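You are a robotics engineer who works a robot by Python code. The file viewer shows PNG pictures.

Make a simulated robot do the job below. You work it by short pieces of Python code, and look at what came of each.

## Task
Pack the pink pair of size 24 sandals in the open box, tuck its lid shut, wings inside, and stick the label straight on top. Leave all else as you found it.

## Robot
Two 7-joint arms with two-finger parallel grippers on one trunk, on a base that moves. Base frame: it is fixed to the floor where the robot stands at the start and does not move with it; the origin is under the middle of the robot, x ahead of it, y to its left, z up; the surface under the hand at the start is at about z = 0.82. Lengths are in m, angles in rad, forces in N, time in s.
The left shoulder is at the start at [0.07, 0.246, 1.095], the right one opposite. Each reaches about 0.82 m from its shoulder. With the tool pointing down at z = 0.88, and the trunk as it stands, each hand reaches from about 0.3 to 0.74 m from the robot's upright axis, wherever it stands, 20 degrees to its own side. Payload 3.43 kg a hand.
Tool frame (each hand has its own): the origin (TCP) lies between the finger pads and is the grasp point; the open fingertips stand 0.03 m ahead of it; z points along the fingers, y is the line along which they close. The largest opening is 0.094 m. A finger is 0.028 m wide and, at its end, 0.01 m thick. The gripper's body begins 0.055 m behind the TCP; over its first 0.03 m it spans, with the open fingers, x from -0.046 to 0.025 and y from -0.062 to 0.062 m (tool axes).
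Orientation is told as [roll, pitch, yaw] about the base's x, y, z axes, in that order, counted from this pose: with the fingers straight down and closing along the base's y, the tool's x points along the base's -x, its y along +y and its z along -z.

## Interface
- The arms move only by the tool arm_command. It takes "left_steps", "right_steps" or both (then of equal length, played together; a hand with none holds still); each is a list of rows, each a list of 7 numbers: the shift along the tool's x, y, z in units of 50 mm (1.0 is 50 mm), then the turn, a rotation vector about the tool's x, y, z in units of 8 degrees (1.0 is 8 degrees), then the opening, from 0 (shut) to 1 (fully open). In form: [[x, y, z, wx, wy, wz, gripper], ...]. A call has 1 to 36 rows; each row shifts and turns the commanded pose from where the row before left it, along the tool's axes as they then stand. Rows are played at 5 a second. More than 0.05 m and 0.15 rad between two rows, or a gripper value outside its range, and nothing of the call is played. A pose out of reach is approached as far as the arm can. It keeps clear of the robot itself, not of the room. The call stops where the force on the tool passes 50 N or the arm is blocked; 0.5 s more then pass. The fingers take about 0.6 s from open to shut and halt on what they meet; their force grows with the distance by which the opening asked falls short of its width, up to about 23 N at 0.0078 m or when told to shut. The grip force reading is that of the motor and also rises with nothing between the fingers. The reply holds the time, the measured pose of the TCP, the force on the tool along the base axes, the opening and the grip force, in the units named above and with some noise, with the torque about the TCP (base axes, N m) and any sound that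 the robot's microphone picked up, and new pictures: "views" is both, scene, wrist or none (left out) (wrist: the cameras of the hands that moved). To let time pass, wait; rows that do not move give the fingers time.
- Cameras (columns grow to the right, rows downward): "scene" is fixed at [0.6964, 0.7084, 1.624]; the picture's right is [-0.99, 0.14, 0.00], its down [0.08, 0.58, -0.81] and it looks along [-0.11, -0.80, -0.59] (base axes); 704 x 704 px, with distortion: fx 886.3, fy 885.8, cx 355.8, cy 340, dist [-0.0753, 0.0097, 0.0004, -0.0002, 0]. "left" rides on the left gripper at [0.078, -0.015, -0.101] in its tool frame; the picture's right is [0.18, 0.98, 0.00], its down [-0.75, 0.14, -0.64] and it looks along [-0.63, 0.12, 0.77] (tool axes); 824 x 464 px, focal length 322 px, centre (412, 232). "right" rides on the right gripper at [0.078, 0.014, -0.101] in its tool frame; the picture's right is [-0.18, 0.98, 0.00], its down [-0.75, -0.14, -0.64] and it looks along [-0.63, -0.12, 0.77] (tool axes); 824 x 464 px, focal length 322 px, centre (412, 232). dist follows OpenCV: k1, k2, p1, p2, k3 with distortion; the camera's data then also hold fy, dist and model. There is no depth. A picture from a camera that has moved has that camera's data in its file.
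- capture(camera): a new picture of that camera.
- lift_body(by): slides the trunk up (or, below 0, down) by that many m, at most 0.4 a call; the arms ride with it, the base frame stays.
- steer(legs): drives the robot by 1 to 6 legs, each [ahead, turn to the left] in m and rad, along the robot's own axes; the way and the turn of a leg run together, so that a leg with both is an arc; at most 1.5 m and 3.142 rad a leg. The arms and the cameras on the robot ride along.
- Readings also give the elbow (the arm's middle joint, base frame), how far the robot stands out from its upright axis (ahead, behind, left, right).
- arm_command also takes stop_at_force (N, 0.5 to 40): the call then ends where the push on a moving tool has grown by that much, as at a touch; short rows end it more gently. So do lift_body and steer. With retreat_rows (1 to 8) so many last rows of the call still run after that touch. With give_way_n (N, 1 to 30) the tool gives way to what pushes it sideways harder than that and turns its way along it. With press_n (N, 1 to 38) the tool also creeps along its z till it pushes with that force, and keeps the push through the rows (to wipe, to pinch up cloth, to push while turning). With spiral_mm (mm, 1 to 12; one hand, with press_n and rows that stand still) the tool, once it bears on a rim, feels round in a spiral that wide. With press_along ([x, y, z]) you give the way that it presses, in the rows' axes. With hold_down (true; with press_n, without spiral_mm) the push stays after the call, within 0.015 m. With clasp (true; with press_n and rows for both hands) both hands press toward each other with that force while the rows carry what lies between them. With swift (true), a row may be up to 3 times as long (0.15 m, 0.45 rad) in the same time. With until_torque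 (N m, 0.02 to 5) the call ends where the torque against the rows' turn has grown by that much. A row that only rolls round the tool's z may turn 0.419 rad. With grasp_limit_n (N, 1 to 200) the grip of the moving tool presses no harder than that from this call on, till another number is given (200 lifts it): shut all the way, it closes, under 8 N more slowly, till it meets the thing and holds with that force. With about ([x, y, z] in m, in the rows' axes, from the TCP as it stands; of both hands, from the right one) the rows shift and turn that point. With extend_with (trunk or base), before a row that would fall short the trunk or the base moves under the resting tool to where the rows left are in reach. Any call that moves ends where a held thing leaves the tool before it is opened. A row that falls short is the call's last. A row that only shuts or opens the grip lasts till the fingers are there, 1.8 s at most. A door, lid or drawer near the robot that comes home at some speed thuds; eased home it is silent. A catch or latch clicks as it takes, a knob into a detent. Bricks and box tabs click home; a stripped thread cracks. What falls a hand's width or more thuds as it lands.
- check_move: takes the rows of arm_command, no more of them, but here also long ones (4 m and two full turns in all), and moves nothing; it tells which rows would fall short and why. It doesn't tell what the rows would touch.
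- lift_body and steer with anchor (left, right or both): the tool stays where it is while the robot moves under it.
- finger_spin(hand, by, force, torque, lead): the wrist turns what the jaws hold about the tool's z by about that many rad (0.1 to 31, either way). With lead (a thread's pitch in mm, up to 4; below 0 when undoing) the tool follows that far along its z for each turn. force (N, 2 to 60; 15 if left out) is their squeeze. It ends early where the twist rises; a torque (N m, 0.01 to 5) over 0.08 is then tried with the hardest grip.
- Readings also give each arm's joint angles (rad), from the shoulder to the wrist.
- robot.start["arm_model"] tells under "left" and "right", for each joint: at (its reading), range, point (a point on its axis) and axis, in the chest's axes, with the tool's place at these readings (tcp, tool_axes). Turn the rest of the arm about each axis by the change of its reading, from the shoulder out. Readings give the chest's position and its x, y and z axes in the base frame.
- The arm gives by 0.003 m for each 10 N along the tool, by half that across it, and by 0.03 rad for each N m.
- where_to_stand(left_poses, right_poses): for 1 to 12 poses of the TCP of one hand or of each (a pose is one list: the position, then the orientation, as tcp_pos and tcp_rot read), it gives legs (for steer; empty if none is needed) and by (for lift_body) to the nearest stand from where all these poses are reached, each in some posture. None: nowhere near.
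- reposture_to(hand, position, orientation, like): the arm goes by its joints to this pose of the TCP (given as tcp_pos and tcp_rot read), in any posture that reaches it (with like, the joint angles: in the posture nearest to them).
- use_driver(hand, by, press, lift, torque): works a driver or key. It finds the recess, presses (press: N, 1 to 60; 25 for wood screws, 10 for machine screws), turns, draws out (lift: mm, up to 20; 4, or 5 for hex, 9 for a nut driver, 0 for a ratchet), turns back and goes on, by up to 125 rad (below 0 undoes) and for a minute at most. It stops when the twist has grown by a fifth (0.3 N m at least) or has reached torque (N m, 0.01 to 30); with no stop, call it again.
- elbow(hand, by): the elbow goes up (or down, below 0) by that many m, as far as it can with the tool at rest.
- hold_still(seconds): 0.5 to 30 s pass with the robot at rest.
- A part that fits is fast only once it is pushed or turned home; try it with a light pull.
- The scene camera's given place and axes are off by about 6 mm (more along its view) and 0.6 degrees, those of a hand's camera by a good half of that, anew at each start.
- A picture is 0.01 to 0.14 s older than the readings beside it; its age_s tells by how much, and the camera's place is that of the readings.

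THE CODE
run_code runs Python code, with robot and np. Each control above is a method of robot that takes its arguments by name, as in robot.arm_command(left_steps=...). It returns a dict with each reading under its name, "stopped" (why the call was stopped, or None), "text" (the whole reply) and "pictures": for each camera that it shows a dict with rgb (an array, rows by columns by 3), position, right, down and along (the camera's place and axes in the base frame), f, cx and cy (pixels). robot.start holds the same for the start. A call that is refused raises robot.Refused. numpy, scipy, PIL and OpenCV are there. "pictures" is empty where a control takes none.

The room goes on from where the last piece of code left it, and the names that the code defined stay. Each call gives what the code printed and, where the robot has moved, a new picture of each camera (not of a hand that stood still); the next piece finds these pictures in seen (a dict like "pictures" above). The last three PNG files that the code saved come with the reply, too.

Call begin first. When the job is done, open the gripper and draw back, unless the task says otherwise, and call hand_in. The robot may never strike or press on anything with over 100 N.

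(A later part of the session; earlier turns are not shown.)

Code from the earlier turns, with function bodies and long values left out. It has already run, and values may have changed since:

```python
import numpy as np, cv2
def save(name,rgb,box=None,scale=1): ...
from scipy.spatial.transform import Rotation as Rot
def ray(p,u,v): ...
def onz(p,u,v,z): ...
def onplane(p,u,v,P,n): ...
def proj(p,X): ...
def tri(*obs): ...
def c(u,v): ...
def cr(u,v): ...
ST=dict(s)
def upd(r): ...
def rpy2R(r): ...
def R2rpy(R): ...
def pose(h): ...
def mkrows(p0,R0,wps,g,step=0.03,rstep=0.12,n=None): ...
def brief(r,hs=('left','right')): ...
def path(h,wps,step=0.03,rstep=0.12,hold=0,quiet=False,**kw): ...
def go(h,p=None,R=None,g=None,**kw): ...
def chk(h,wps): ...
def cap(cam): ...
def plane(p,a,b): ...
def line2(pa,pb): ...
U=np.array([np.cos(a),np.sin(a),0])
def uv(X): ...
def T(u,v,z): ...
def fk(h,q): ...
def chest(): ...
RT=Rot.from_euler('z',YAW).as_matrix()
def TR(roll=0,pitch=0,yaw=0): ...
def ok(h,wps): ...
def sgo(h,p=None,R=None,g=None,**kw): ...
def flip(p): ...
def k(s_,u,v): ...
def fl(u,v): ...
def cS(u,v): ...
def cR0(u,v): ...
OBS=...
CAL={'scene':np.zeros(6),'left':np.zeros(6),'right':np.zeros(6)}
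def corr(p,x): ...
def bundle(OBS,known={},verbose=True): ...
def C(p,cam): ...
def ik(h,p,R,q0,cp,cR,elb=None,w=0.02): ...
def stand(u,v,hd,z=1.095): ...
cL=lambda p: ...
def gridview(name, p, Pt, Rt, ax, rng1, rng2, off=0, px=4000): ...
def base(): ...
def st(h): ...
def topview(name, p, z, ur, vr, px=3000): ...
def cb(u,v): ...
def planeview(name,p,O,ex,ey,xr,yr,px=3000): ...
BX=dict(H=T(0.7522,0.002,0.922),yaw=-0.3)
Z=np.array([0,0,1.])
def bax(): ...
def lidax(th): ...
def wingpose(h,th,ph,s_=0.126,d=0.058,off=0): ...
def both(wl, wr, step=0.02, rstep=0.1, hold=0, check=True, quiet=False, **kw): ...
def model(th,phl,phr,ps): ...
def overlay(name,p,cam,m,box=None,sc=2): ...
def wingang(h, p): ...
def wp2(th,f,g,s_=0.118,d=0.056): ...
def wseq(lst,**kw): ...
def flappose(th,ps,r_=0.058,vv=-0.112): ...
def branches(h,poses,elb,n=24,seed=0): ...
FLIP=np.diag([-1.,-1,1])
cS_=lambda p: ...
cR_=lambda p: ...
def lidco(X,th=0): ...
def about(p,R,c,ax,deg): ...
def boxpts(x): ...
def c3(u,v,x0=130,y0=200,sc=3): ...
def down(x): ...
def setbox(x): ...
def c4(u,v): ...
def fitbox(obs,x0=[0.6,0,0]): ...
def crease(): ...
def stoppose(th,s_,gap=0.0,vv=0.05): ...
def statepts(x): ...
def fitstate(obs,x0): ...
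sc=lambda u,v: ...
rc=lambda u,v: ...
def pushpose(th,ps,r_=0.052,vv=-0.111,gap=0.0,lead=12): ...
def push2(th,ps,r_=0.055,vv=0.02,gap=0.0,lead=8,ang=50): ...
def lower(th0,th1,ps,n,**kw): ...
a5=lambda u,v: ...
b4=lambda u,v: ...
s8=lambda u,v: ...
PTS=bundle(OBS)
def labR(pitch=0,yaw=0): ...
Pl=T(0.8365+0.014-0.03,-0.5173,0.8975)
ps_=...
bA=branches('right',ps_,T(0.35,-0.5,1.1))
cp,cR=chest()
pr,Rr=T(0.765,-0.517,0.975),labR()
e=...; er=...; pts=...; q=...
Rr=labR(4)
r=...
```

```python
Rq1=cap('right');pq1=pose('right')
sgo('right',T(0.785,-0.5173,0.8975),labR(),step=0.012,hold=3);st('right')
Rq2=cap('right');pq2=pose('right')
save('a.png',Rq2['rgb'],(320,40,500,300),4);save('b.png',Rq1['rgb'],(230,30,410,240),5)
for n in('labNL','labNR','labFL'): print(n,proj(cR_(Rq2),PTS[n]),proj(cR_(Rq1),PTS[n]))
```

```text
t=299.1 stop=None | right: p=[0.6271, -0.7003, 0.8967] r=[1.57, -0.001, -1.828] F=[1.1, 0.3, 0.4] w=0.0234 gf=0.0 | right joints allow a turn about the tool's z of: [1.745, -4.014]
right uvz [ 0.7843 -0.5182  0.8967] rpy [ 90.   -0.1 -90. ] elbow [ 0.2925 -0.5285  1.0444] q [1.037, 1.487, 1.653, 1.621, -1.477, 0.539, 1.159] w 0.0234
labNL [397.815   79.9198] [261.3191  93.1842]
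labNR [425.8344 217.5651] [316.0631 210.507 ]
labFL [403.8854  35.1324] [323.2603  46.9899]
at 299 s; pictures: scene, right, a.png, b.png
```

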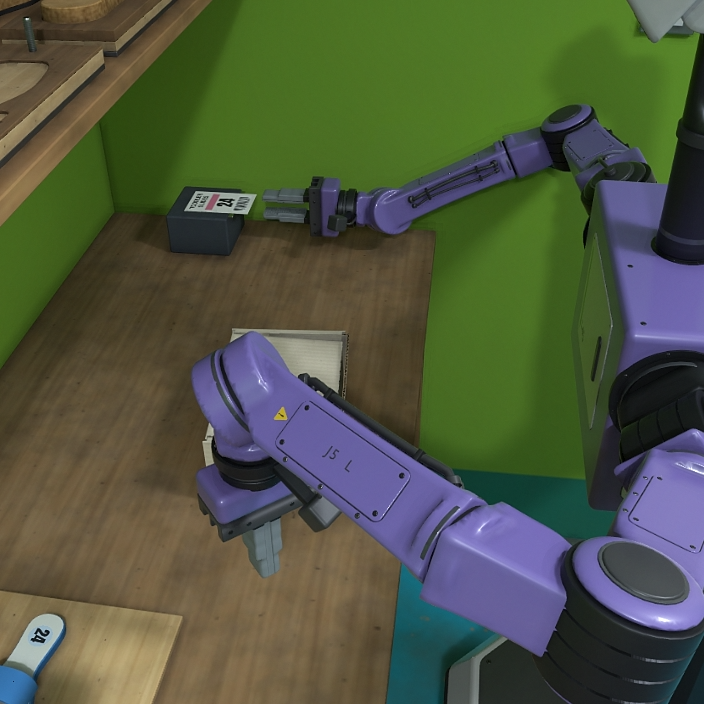

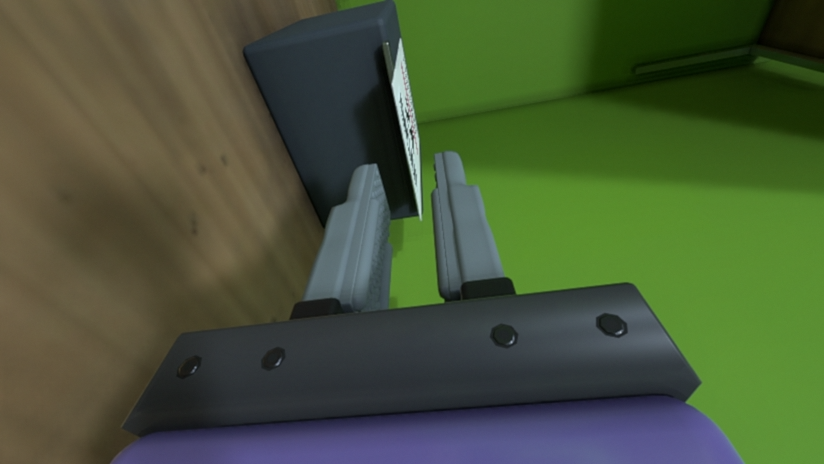

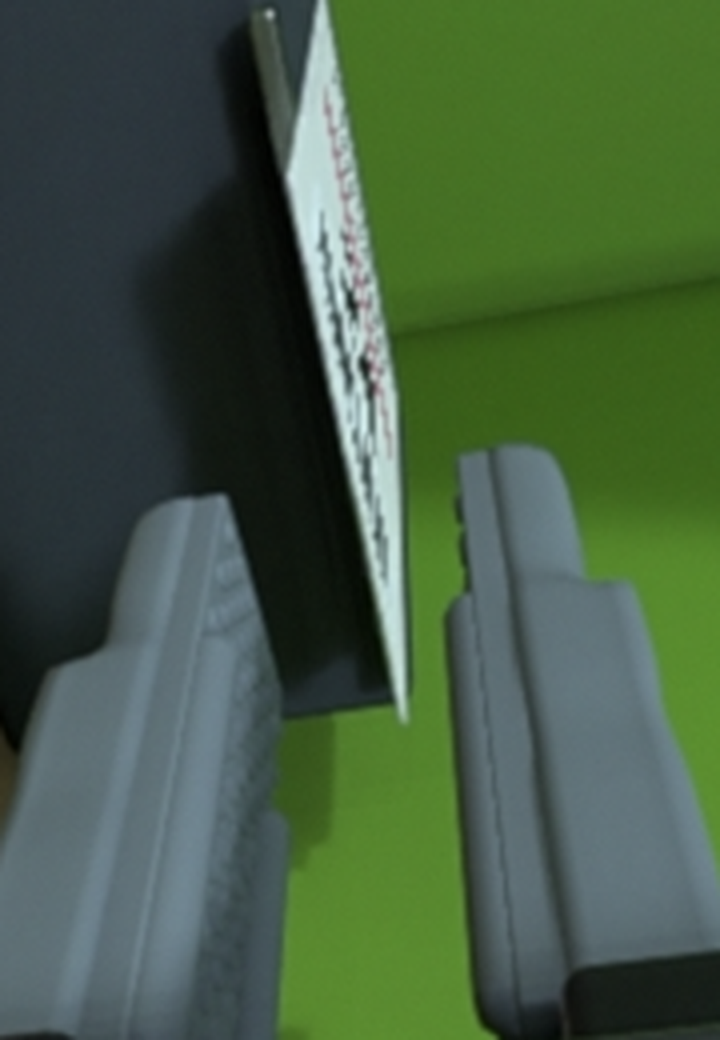

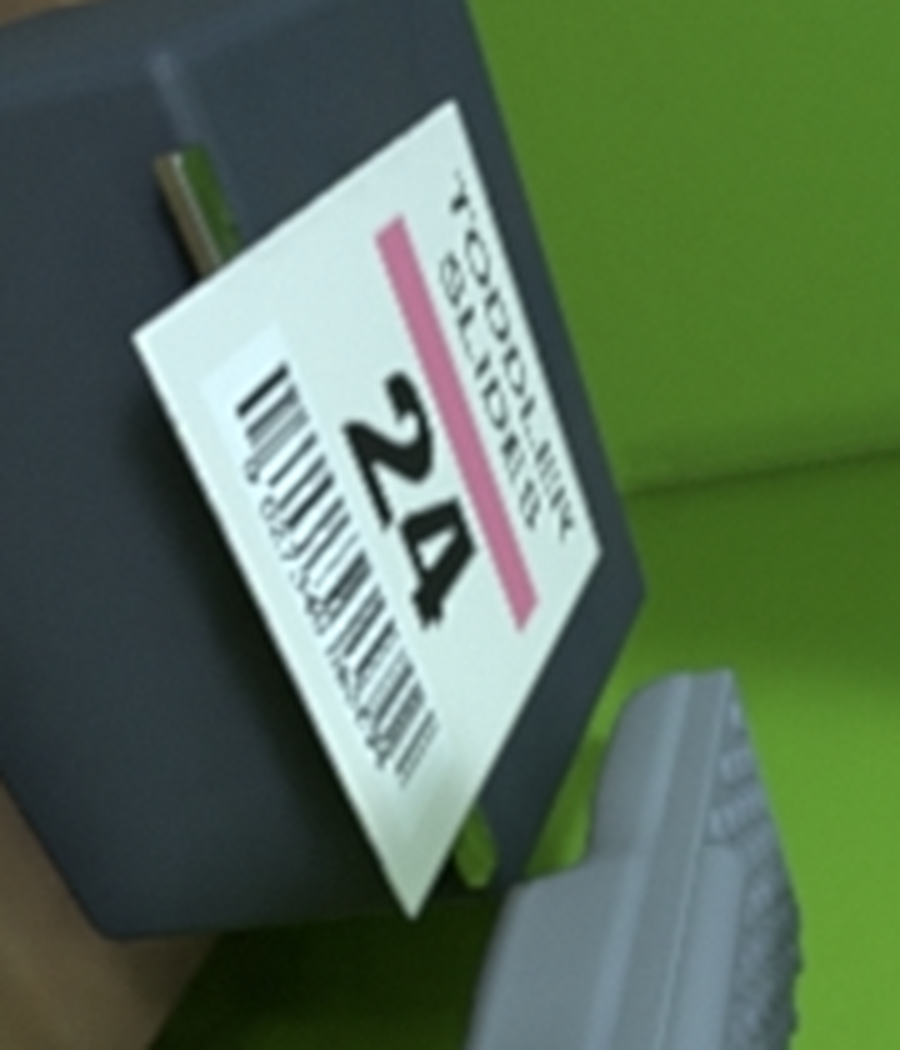

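```python
q4=lambda u,v:c3(u,v,320,40,4);q5=lambda u,v:c3(u,v,230,30,5)
P_,R_=pq2
tipL=P_+R_@np.array([0.014,-0.0117,0.03]);tipU=P_+R_@np.array([0.014,0.0117,0.03])
print(proj(cR_(Rq2),tipL),q4(225,494),proj(cR_(Rq2),tipU),q4(458,457))
OBS['labNL']+=[('right',Rq2,q4(285,178)),('right',Rq1,q5(132,336))]
OBS['labNR']+=[('right',Rq2,q4(405,726)),('right',Rq1,q5(413,920))]
OBS['labFL']+=[('right',Rq1,q5(454,98))];OBS['labFR']+=[('right',Rq1,q5(602,551))]
OBS['tL']=[('right',Rq2,q4(225,494))];OBS['tU']=[('right',Rq2,q4(458,457))]
PTS=bundle(OBS,known={'tL':tipL,'tU':tipU},verbose=False);print(CAL)
for n in('labNL','labNR','labFL','labFR','tL','tU'): print(n,uv(PTS[n]),[round(float(np.linalg.norm(proj(corr(p,CAL[c_]),PTS[n])-o_)),1) for c_,p,o_ in OBS[n]])
print(uv(P_))
```

```text
[380.3801 160.9229] [375.875 163.125] [434.087  151.8315] [434.125 153.875]
{'scene': array([ 0.0039,  0.0047, -0.0014,  0.0012, -0.0005, -0.0024]), 'left': array([ 0.0028, -0.0006,  0.007 , -0.0002, -0.0026, -0.    ]), 'right': array([ 0.0002, -0.0014,  0.0062,  0.0033,  0.002 , -0.0006])}
labNL [ 0.8376 -0.4794  0.8943] [0.6, 0.5, 0.2, 0.5]
labNR [ 0.837  -0.5558  0.8949] [0.5, 0.4, 0.3, 0.3]
labFL [ 0.9521 -0.4793  0.8956] [0.5, 0.4, 0.6, 0.3]
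labFR [ 0.951  -0.5552  0.896 ] [0.2, 0.2, 0.3]
tL [ 0.8143 -0.5043  0.885 ] [4.0]
tU [ 0.8143 -0.5043  0.9084] [1.0]
[ 0.7843 -0.5182  0.8967]
at 299 s; pictures: none, as the robot has not moved
```

```python
Pl=T(0.8223,-0.5176,0.8946)
go('right',Pl-0.012*U,labR(),step=0.008,quiet=True)
go('right',Pl,labR(),step=0.004,hold=2);st('right')
go('right',None,None,g=0.085,hold=4);st('right')
save('a.png',cap('right')['rgb'],(320,20,500,280),4)
```

```text
t=301.4 stop=None | right: p=[0.6646, -0.7084, 0.8938] r=[1.568, -0.001, -1.828] F=[0.8, -0.2, -0.4] w=0.0234 gf=0.2 | right joints allow a turn about the tool's z of: [1.745, -4.189]
right uvz [ 0.8226 -0.5166  0.8938] rpy [ 89.8  -0.1 -90. ] elbow [ 0.3181 -0.5208  1.0257] q [1.068, 1.374, 1.682, 1.487, -1.478, 0.464, 1.194] w 0.0234
t=303.2 stop=None | right: p=[0.6647, -0.7085, 0.8936] r=[1.569, 0.007, -1.827] F=[0.4, 0.4, -0.3] w=0.0074 gf=0.1 | right joints allow a turn about the tool's z of: [1.745, -4.189]
right uvz [ 0.8227 -0.5166  0.8936] rpy [ 89.9   0.4 -90. ] elbow [ 0.3181 -0.5208  1.0257] q [1.07, 1.374, 1.682, 1.487, -1.478, 0.463, 1.204] w 0.0074
at 303 s; pictures: scene, right, a.png
```

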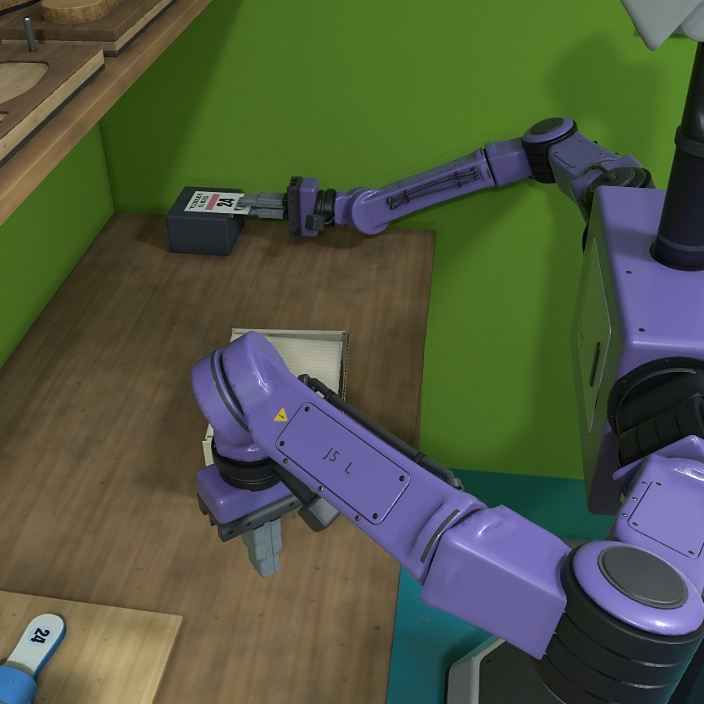

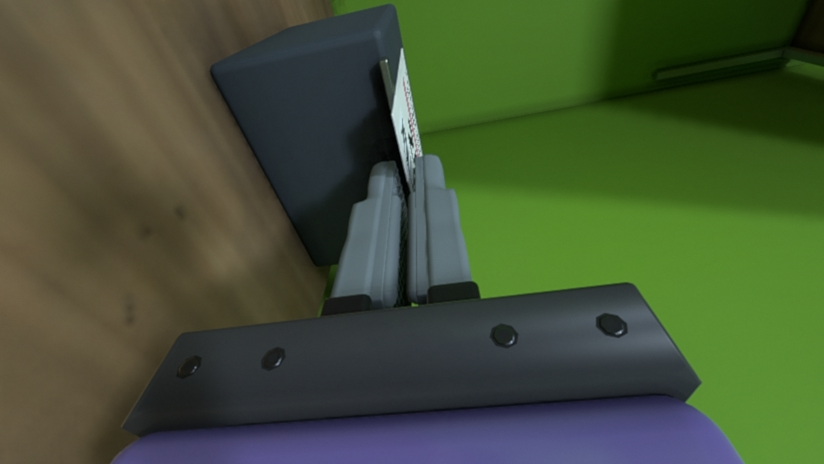

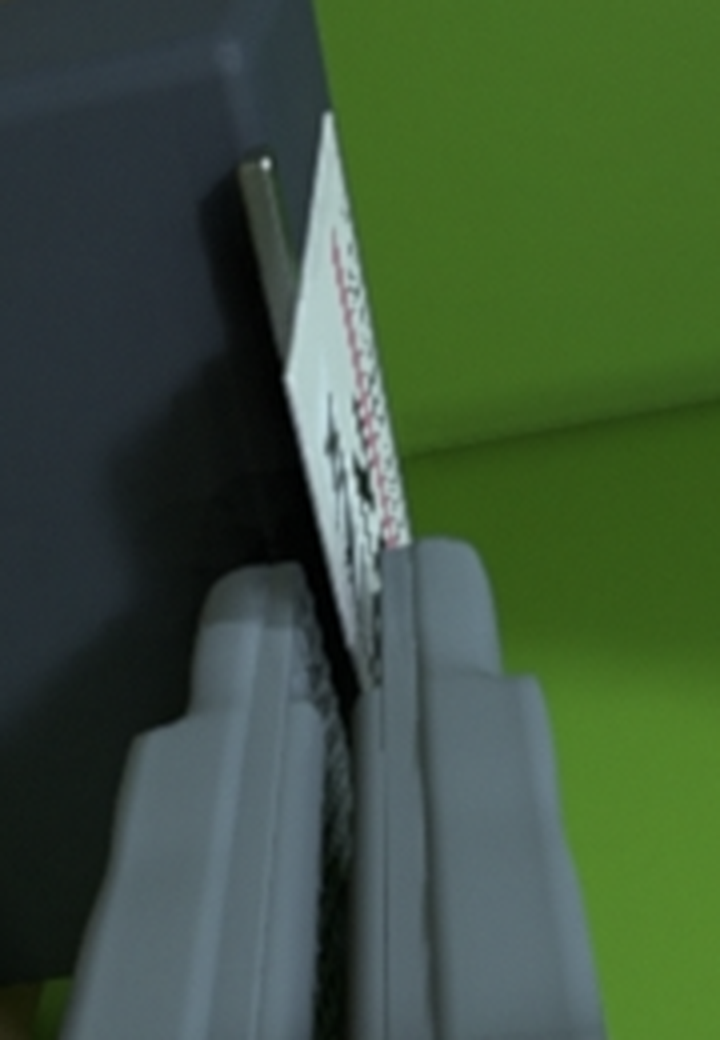

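```python
upd(robot.arm_command(right_steps=[[0,0.018,0,0,0,0,0.085],[0,0,0,0,0,0,0.085],[0,0,0,0,0,0,0.085]]));st('right')
r=go('right',None,None,g=0.0,hold=4);st('right')
Rh0=cap('right');ph0=pose('right')
p,R=pose('right')
r=go('right',p-0.010*U+0.006*Z,R,step=0.002,stop_at_force=8);st('right');print(uv(ST['right_force']),uv(ST['right_moment']))
save('a.png',cap('right')['rgb'],(320,20,500,280),4);save('b.png',cap('scene')['rgb'],(150,160,330,270),6)
```

```text
right uvz [ 0.8236 -0.5181  0.8951] rpy [ 89.9   0.4 -90. ] elbow [ 0.3181 -0.5208  1.0257] q [1.072, 1.374, 1.682, 1.487, -1.477, 0.459, 1.204] w 0.0074
t=305.3 stop=None | right: p=[0.6654, -0.7097, 0.8956] r=[1.569, -0.003, -1.827] F=[-0.2, -0.1, -0.1] w=0.0 gf=20.5 | right joints allow a turn about the tool's z of: [1.745, -4.189]
right uvz [ 0.8237 -0.5176  0.8956] rpy [ 89.9  -0.2 -90. ] elbow [ 0.3181 -0.5208  1.0257] q [1.072, 1.374, 1.681, 1.489, -1.473, 0.461, 1.192] w 0.0
t=306.9 stop=None | right: p=[0.6552, -0.7076, 0.9003] r=[1.569, -0.003, -1.827] F=[0.0, 0.6, -0.1] w=0.0 gf=21.0 | right joints allow a turn about the tool's z of: [1.745, -4.189]
right uvz [ 0.8133 -0.5182  0.9003] rpy [ 89.9  -0.2 -90. ] elbow [ 0.3147 -0.5248  1.029 ] q [1.075, 1.414, 1.677, 1.536, -1.449, 0.463, 1.169] w 0.0
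[-0.1523  0.5804 -0.1   ] [ 0.0244 -0.0143 -0.01  ]
at 307 s; pictures: scene, right, a.png, b.png
```

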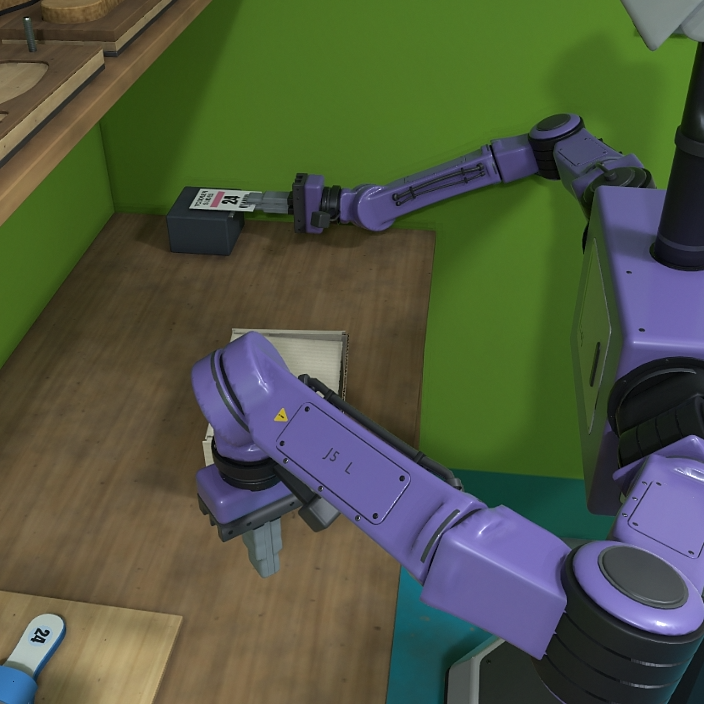

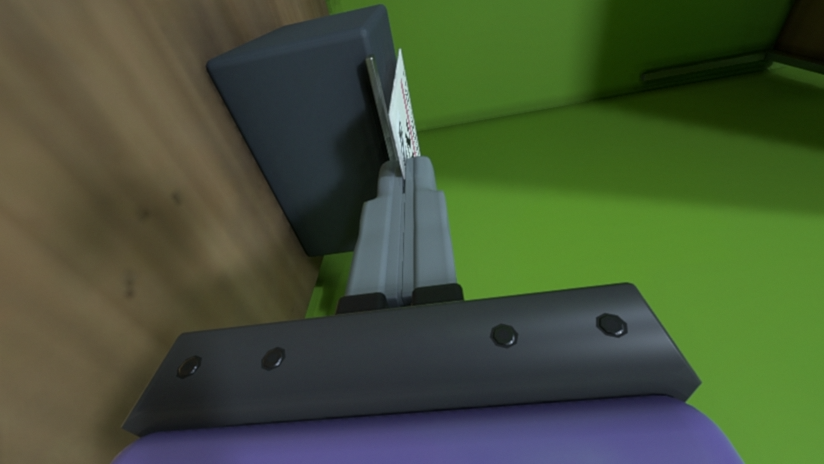

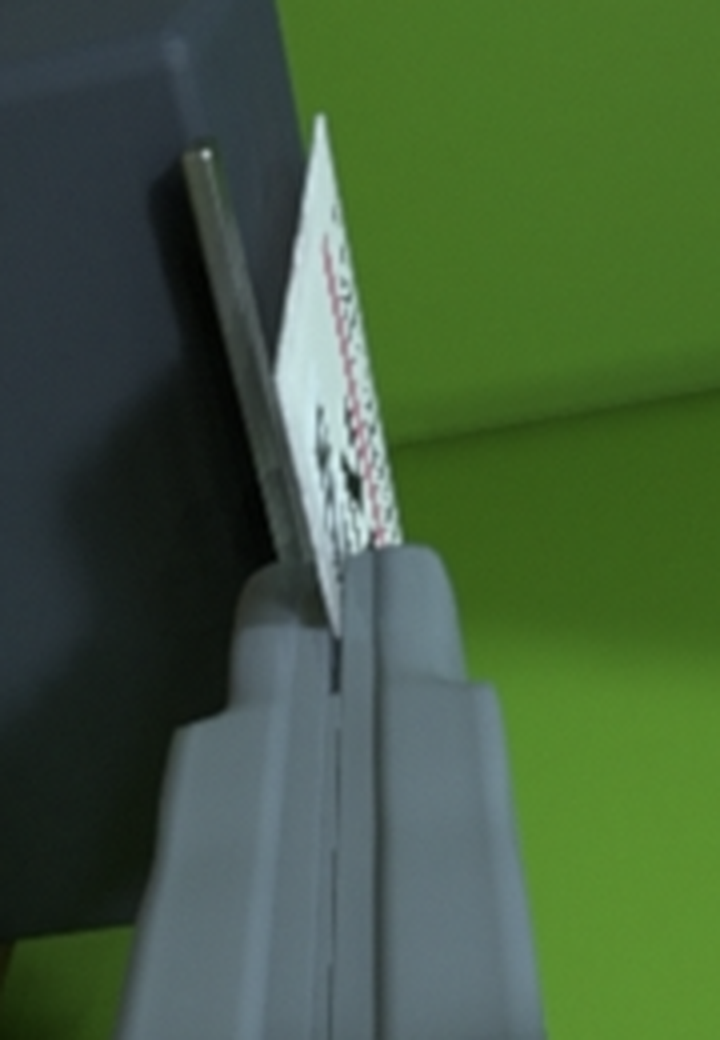

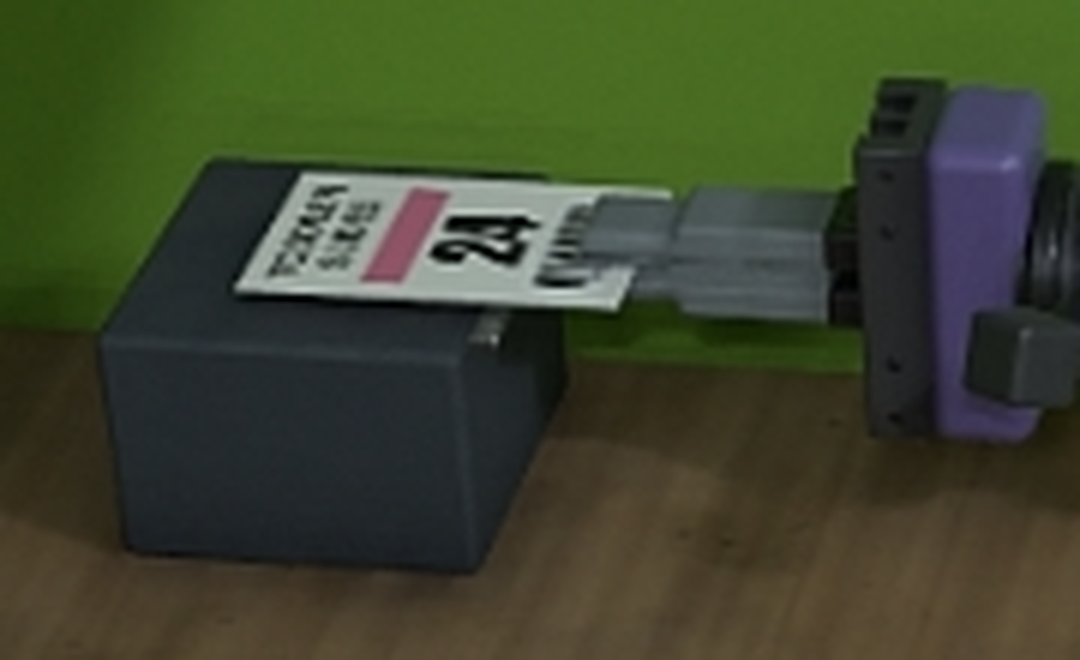

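```python
path('right',[(T(0.80,-0.517,0.93),labR()),(T(0.79,-0.48,1.0),labR())],step=0.012);st('right')
r=upd(robot.steer(legs=[[-0.125,0]]));print(r['stopped'],base());st('right');st('left')
w=[(T(0.56,0.12,1.06),TR(0,-10,-25),1.0),(T(0.62,0.03,1.06),TR(0,-10,0))]
if ok('left',w): path('left',w,step=0.025,hold=3);st('left')
Lb1=cap('left')
sgo('left',T(0.47,0.30,1.0),TR(0,-10,-50),step=0.025,hold=2);st('left')
Sb1=cap('scene')
save('a.png',Lb1['rgb'],(140,0,680,300),2.5);save('b.png',Sb1['rgb'],(190,310,370,520),5)
```

```text
t=309.6 stop=None | right: p=[0.6427, -0.6631, 1.0011] r=[1.575, 0.009, -1.828] F=[0.1, -0.3, 0.9] w=0.0 gf=20.3 | right joints allow a turn about the tool's z of: [2.443, -3.491]
right uvz [ 0.7899 -0.4783  1.0011] rpy [ 90.2   0.5 -90. ] elbow [ 0.2763 -0.5302  1.0513] q [1.246, 1.583, 1.74, 1.845, -0.672, 0.342, 0.487] w 0.0
None (np.float64(0.057002517893039874), np.float64(0.008130987261930093), np.float64(-0.9990435865845593))
right uvz [ 0.6644 -0.4775  1.001 ] rpy [ 90.1   0.3 -90. ] elbow [ 0.1464 -0.5301  1.0549] q [1.248, 1.583, 1.742, 1.847, -0.644, 0.339, 0.463] w 0.0
left uvz [0.5165 0.3204 0.9786] rpy [  0.1   0.1 -49.9] elbow [0.2365 0.5055 1.1436] q [2.424, 1.166, 0.922, 1.927, -0.585, -1.97, 0.452] w 0.0
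t=314.9 stop=None | left: p=[0.6058, -0.1287, 1.0605] r=[-0.001, -0.171, -0.256] F=[-0.3, 0.2, 1.0] w=0.0933 gf=0.1 | left joints allow a turn about the tool's z of: [5.236, -2.094]
left uvz [0.6186 0.0292 1.0605] rpy [-0.1 -9.8  0. ] elbow [0.3521 0.2657 1.2525] q [2.351, 0.145, 0.988, 1.244, -0.337, -1.665, 1.363] w 0.0933
t=318.2 stop=None | left: p=[0.5314, 0.1709, 0.9987] r=[0.008, -0.178, -1.133] F=[0.5, 0.1, -0.2] w=0.0933 gf=0.0 | left joints allow a turn about the tool's z of: [3.491, -2.618]
left uvz [0.4706 0.3002 0.9987] rpy [  0.5 -10.2 -50.2] elbow [0.192  0.5277 1.1126] q [2.611, 1.37, 0.888, 2.152, -0.592, -1.927, 0.51] w 0.0933
at 318 s; pictures: scene, right, left, a.png, b.png
```

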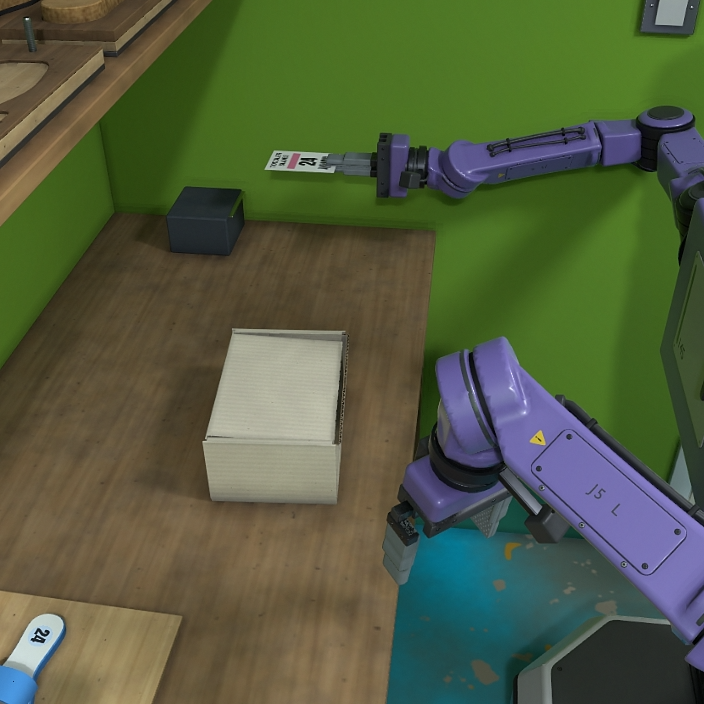

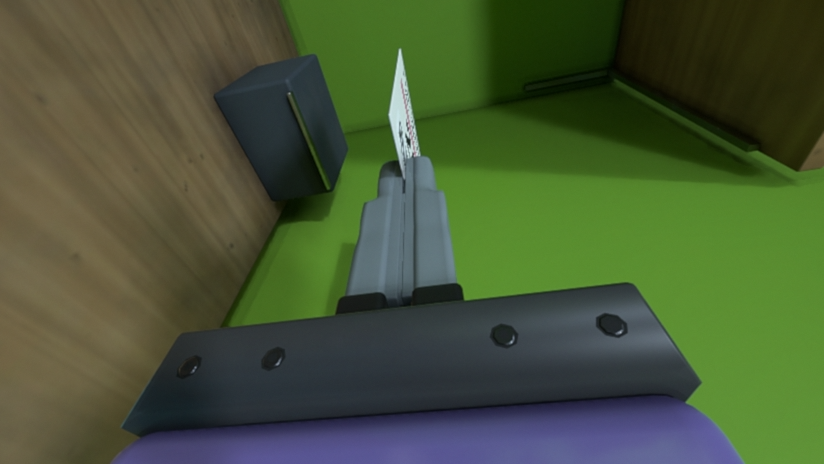

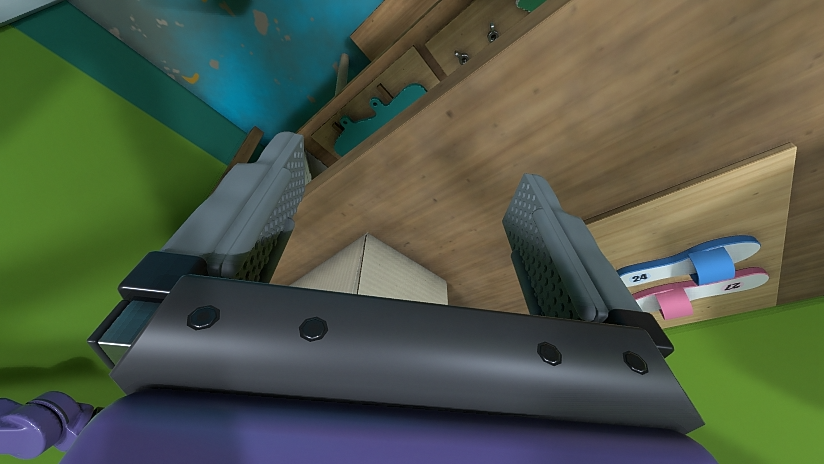

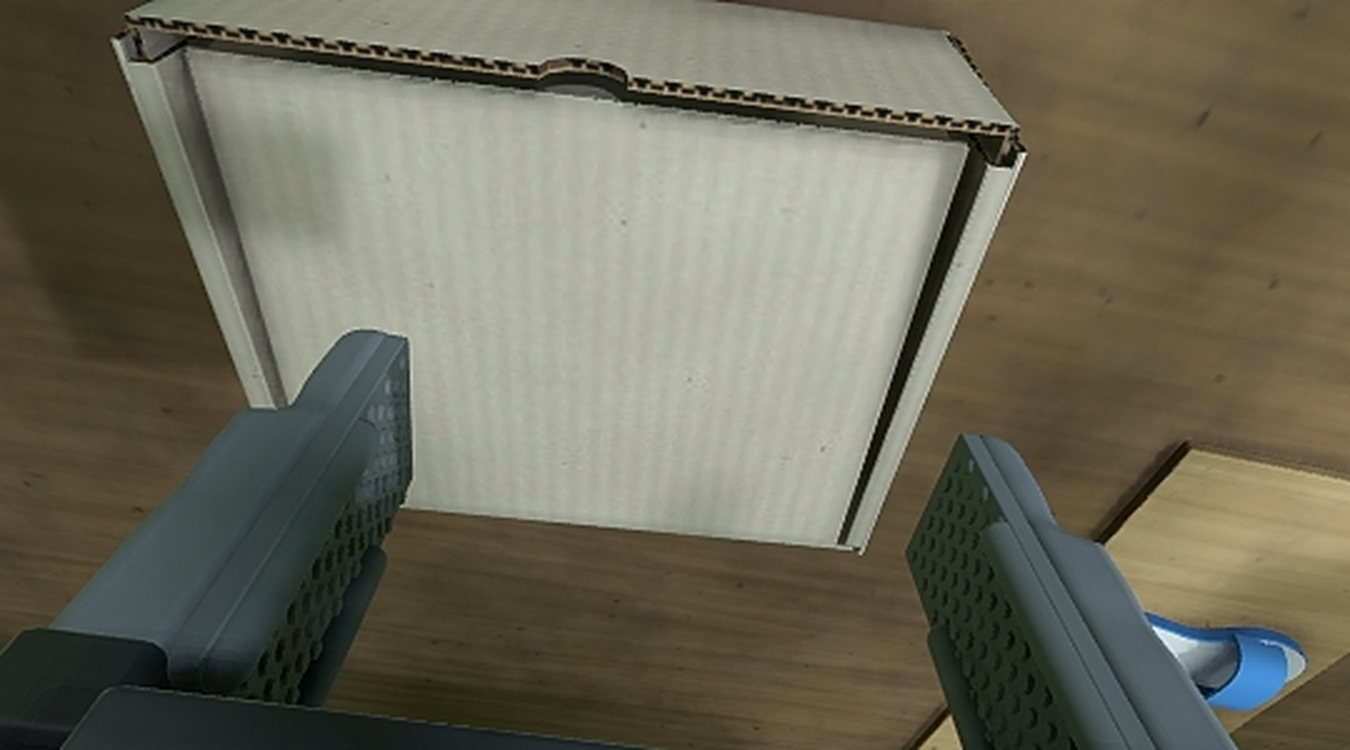

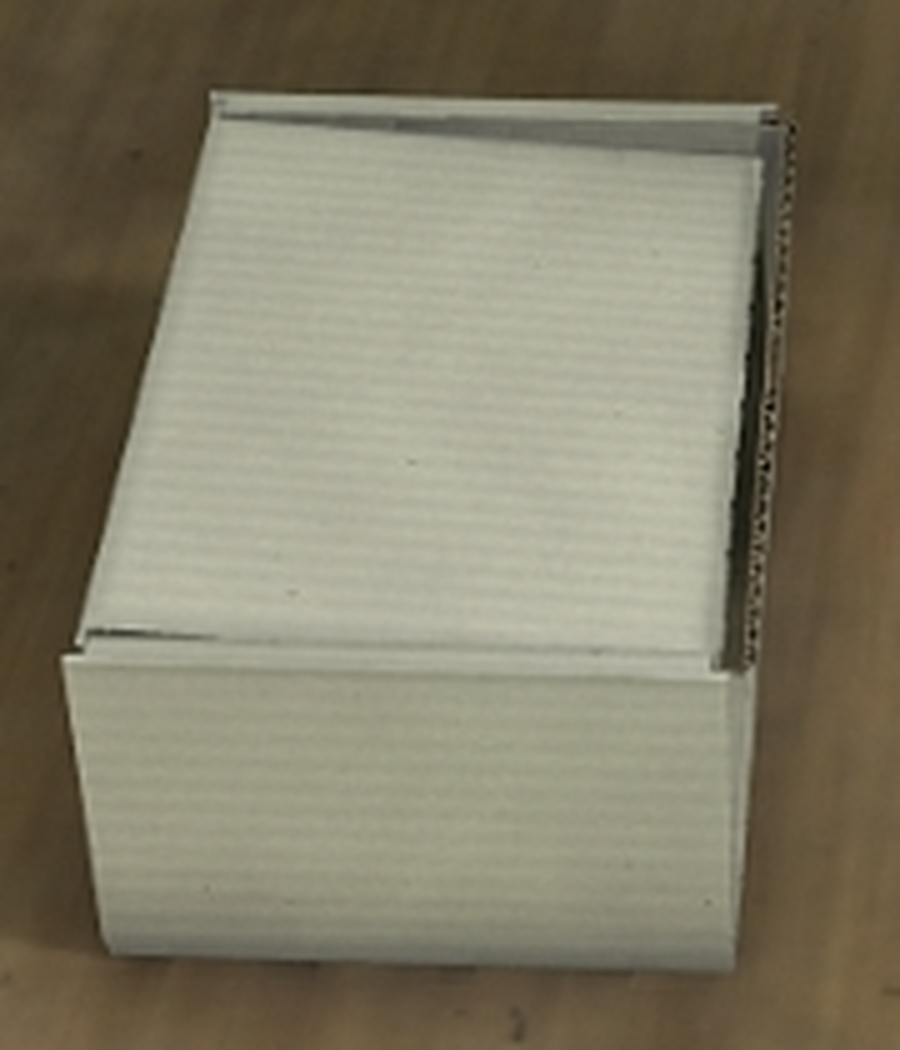

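```python
l25=lambda u,v:c3(u,v,140,0,2.5);s5=lambda u,v:c3(u,v,190,310,5)
for n,(a_,b_) in dict(lidFR=((186,49),(762,158)),BLt=((862,553),(62,657)),sideFR=((111,39),(778,105)),frontR=((124,19),(795,122)),frontL=((1019,130),(755,668)),FLb=((949,32),(734,971)),lidBL=((838,547),(84,632))).items():
    X,e=tri((cL(Lb1),*l25(*a_)),(cS_(Sb1),*s5(*b_)));print(n,uv(X),e)
print('lidFL',uv(onz(cL(Lb1),*l25(968,143),0.9155)),'lidFR',uv(onz(cL(Lb1),*l25(186,49),0.9155)))
print('back edge',uv(onz(cL(Lb1),*l25(405,508),0.923)),uv(onz(cL(Lb1),*l25(838,548),0.923)))
print('scene',[uv(onz(cS_(Sb1),*s5(*q),0.9215)) for q in((212,92),(62,657),(778,105),(745,672))])
Rn=cap('right');save('a.png',Rn['rgb'],(350,30,470,200),6);save('b.png',Sb1['rgb'],(250,130,390,200),8)
P0,R0_=ph0
for n in('labNL','labNR','labFL','labFR'): print(n,R0_.T@(PTS[n]-P0))
```

```text
lidFR [ 0.6214 -0.1022  0.9117] [0.0, 0.0]
BLt [0.7563 0.1257 0.9202] [0.0001, 0.0001]
sideFR [ 0.6188 -0.1149  0.9208] [0.0002, 0.0002]
frontR [ 0.6141 -0.1116  0.9182] [0.0007, 0.0007]
frontL [0.5958 0.1092 0.9198] [0.0005, 0.0005]
FLb [0.6014 0.1119 0.8209] [0.0004, 0.0004]
lidBL [0.7543 0.1154 0.9197] [0.0007, 0.0007]
lidFL [0.6031 0.0995 0.9155] lidFR [ 0.6198 -0.1001  0.9155]
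back edge [ 0.7666 -0.0559  0.923 ] [0.7525 0.1141 0.923 ]
scene [array([ 0.7735, -0.1013,  0.9215]), array([0.7559, 0.127 , 0.9215]), array([ 0.6185, -0.1137,  0.9215]), array([0.5972, 0.1127, 0.9215])]
labNL [ 0.0382 -0.0012  0.0139]
labNR [-0.0382 -0.0008  0.0133]
labFL [0.0383 0.0003 0.1284]
labFR [-0.0377  0.0005  0.1273]
at 318 s; pictures: a.png, b.png
```

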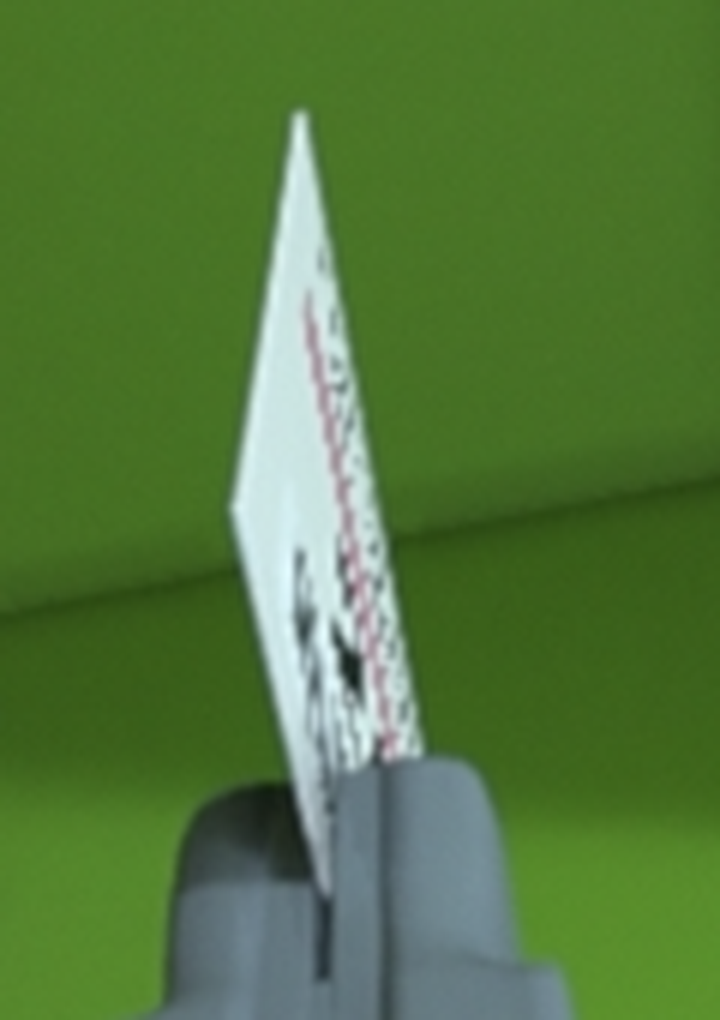

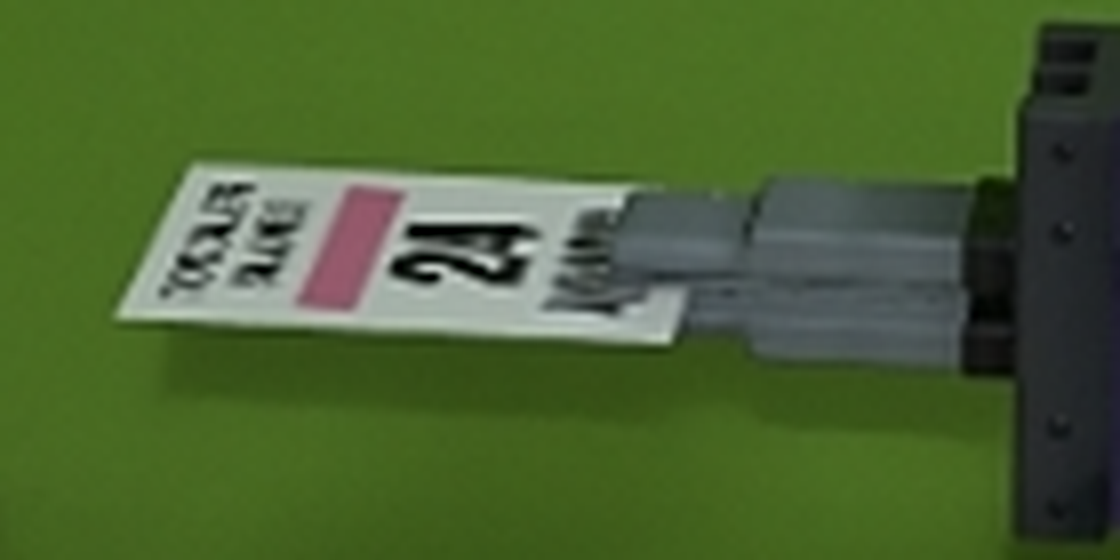

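```python
BX['yaw']=4.7;BX['H']=T(0.7635,0.0125,0.9205);bu,bv=bax()
Rlab=labR(10,5.0);Cfar=BX['H']-0.019*bu+0.0005*Z
Pp=Cfar-0.128*Rlab[:,2];print(uv(Pp))
w=[(T(0.66,-0.33,1.0),labR(5,5)),(T(0.64,-0.17,1.0),labR(8,8)),(Pp+0.05*Z,Rlab),(Pp+0.015*Z,Rlab)]
if ok('right',w):
    for x in w:
        r=path('right',[x],step=0.02,quiet=True);st('right')
        if r['stopped']: print(r['stopped']);break
go('right',hold=3,quiet=True)
Sx=cap('scene');topview('a.png',cS_(Sx),0.936,(0.58,0.80),(-0.14,0.14))
```

```text
[ 0.619  -0.      0.9432]
right uvz [ 0.6606 -0.3295  1.    ] rpy [ 85.    0.1 -85.2] elbow [ 0.1875 -0.5258  1.0405] q [1.349, 1.435, 1.693, 2.1, -0.185, 0.656, -0.18] w 0.0
right uvz [ 0.6378 -0.1692  0.9999] rpy [ 82.2  -0.  -81.8] elbow [ 0.281  -0.482   1.0287] q [1.393, 1.086, 1.67, 2.227, -0.25, 1.157, -0.412] w 0.0
right uvz [ 0.6208 -0.0003  0.9938] rpy [ 79.9   0.1 -85. ] elbow [ 0.3957 -0.35    1.0229] q [1.461, 0.475, 1.592, 2.028, -0.463, 1.751, -0.578] w 0.0
right uvz [ 0.619  -0.0002  0.9587] rpy [ 79.9   0.  -84.9] elbow [ 0.3909 -0.3496  1.012 ] q [1.417, 0.473, 1.529, 2.016, -0.534, 1.733, -0.513] w 0.0
at 327 s; pictures: scene, right, a.png
```

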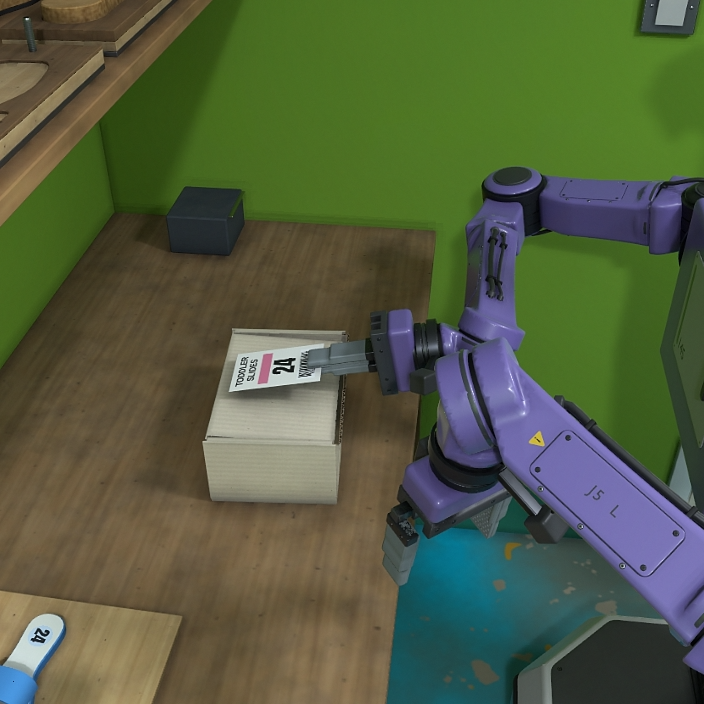

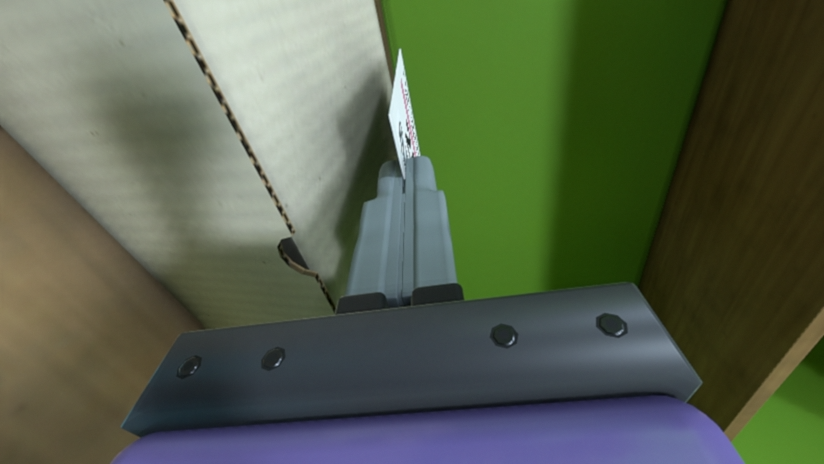

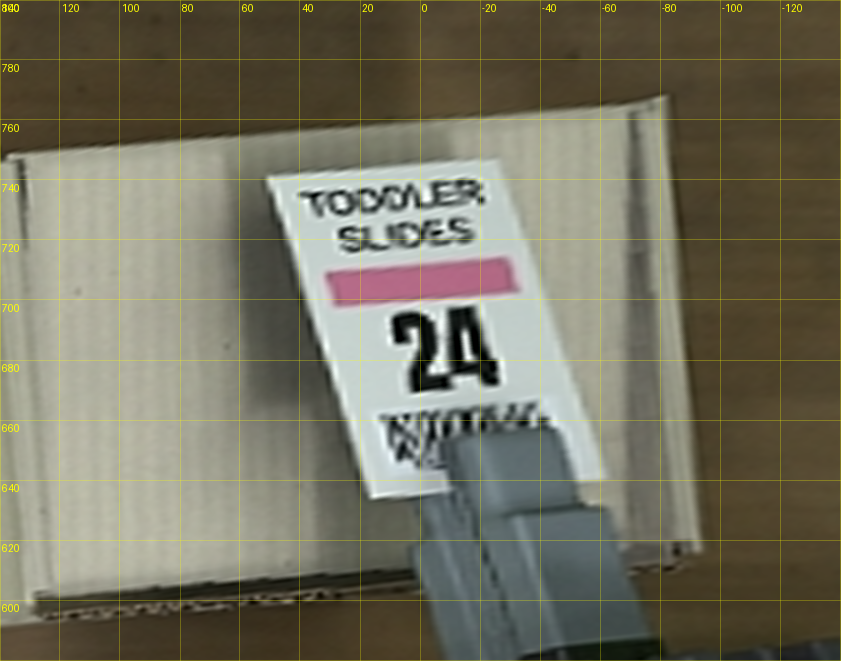

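```python
def tiltR(deg,az,yaw):
    # tool leaning (wrist displaced) toward azimuth az (deg, table frame; 180 = toward robot)
    d=T(np.cos(np.radians(az)),np.sin(np.radians(az)),0);ax=np.cross(Z,d)
    return Rot.from_rotvec(ax*np.radians(deg)).as_matrix()@TR(0,0,yaw)
def tipat(c_,R):
    cs=[R@np.array([sx*0.0125,sy*0.0085,0.0295]) for sx in(-1,1) for sy in(-1,1)]
    return np.array(c_)-min(cs,key=lambda q:q[2])
Rpl=tiltR(24,172,-80)
Cp=Cfar-0.016*bu+0.012*bv+0.003*Z
Ph=tipat(Cp+0.05*Z,Rpl);print(uv(Ph))
w=[(T(0.56,0.27,1.04),TR(0,-5,-65),0.0),(T(0.68,0.14,1.03),Rpl),(Ph,Rpl)]
if ok('left',w): path('left',w,step=0.02,hold=3);st('left')
Lx=cap('left');save('a.png',Lx['rgb'],(150,0,674,320),2.4)
```

```text
[0.7253 0.0126 1.0058]
t=332.0 stop=None | left: p=[0.706, -0.1727, 1.008] r=[0.402, -0.129, -1.677] F=[-0.1, -0.3, 0.3] w=0.0 gf=17.8 | left joints allow a turn about the tool's z of: [2.967, -3.491]
left uvz [0.7267 0.0121 1.008 ] rpy [ 23.   -7.4 -81.4] elbow [0.3999 0.2461 1.1726] q [2.014, 0.093, 1.185, 0.974, -0.866, -1.463, -0.122] w 0.0
at 332 s; pictures: scene, left, a.png
```

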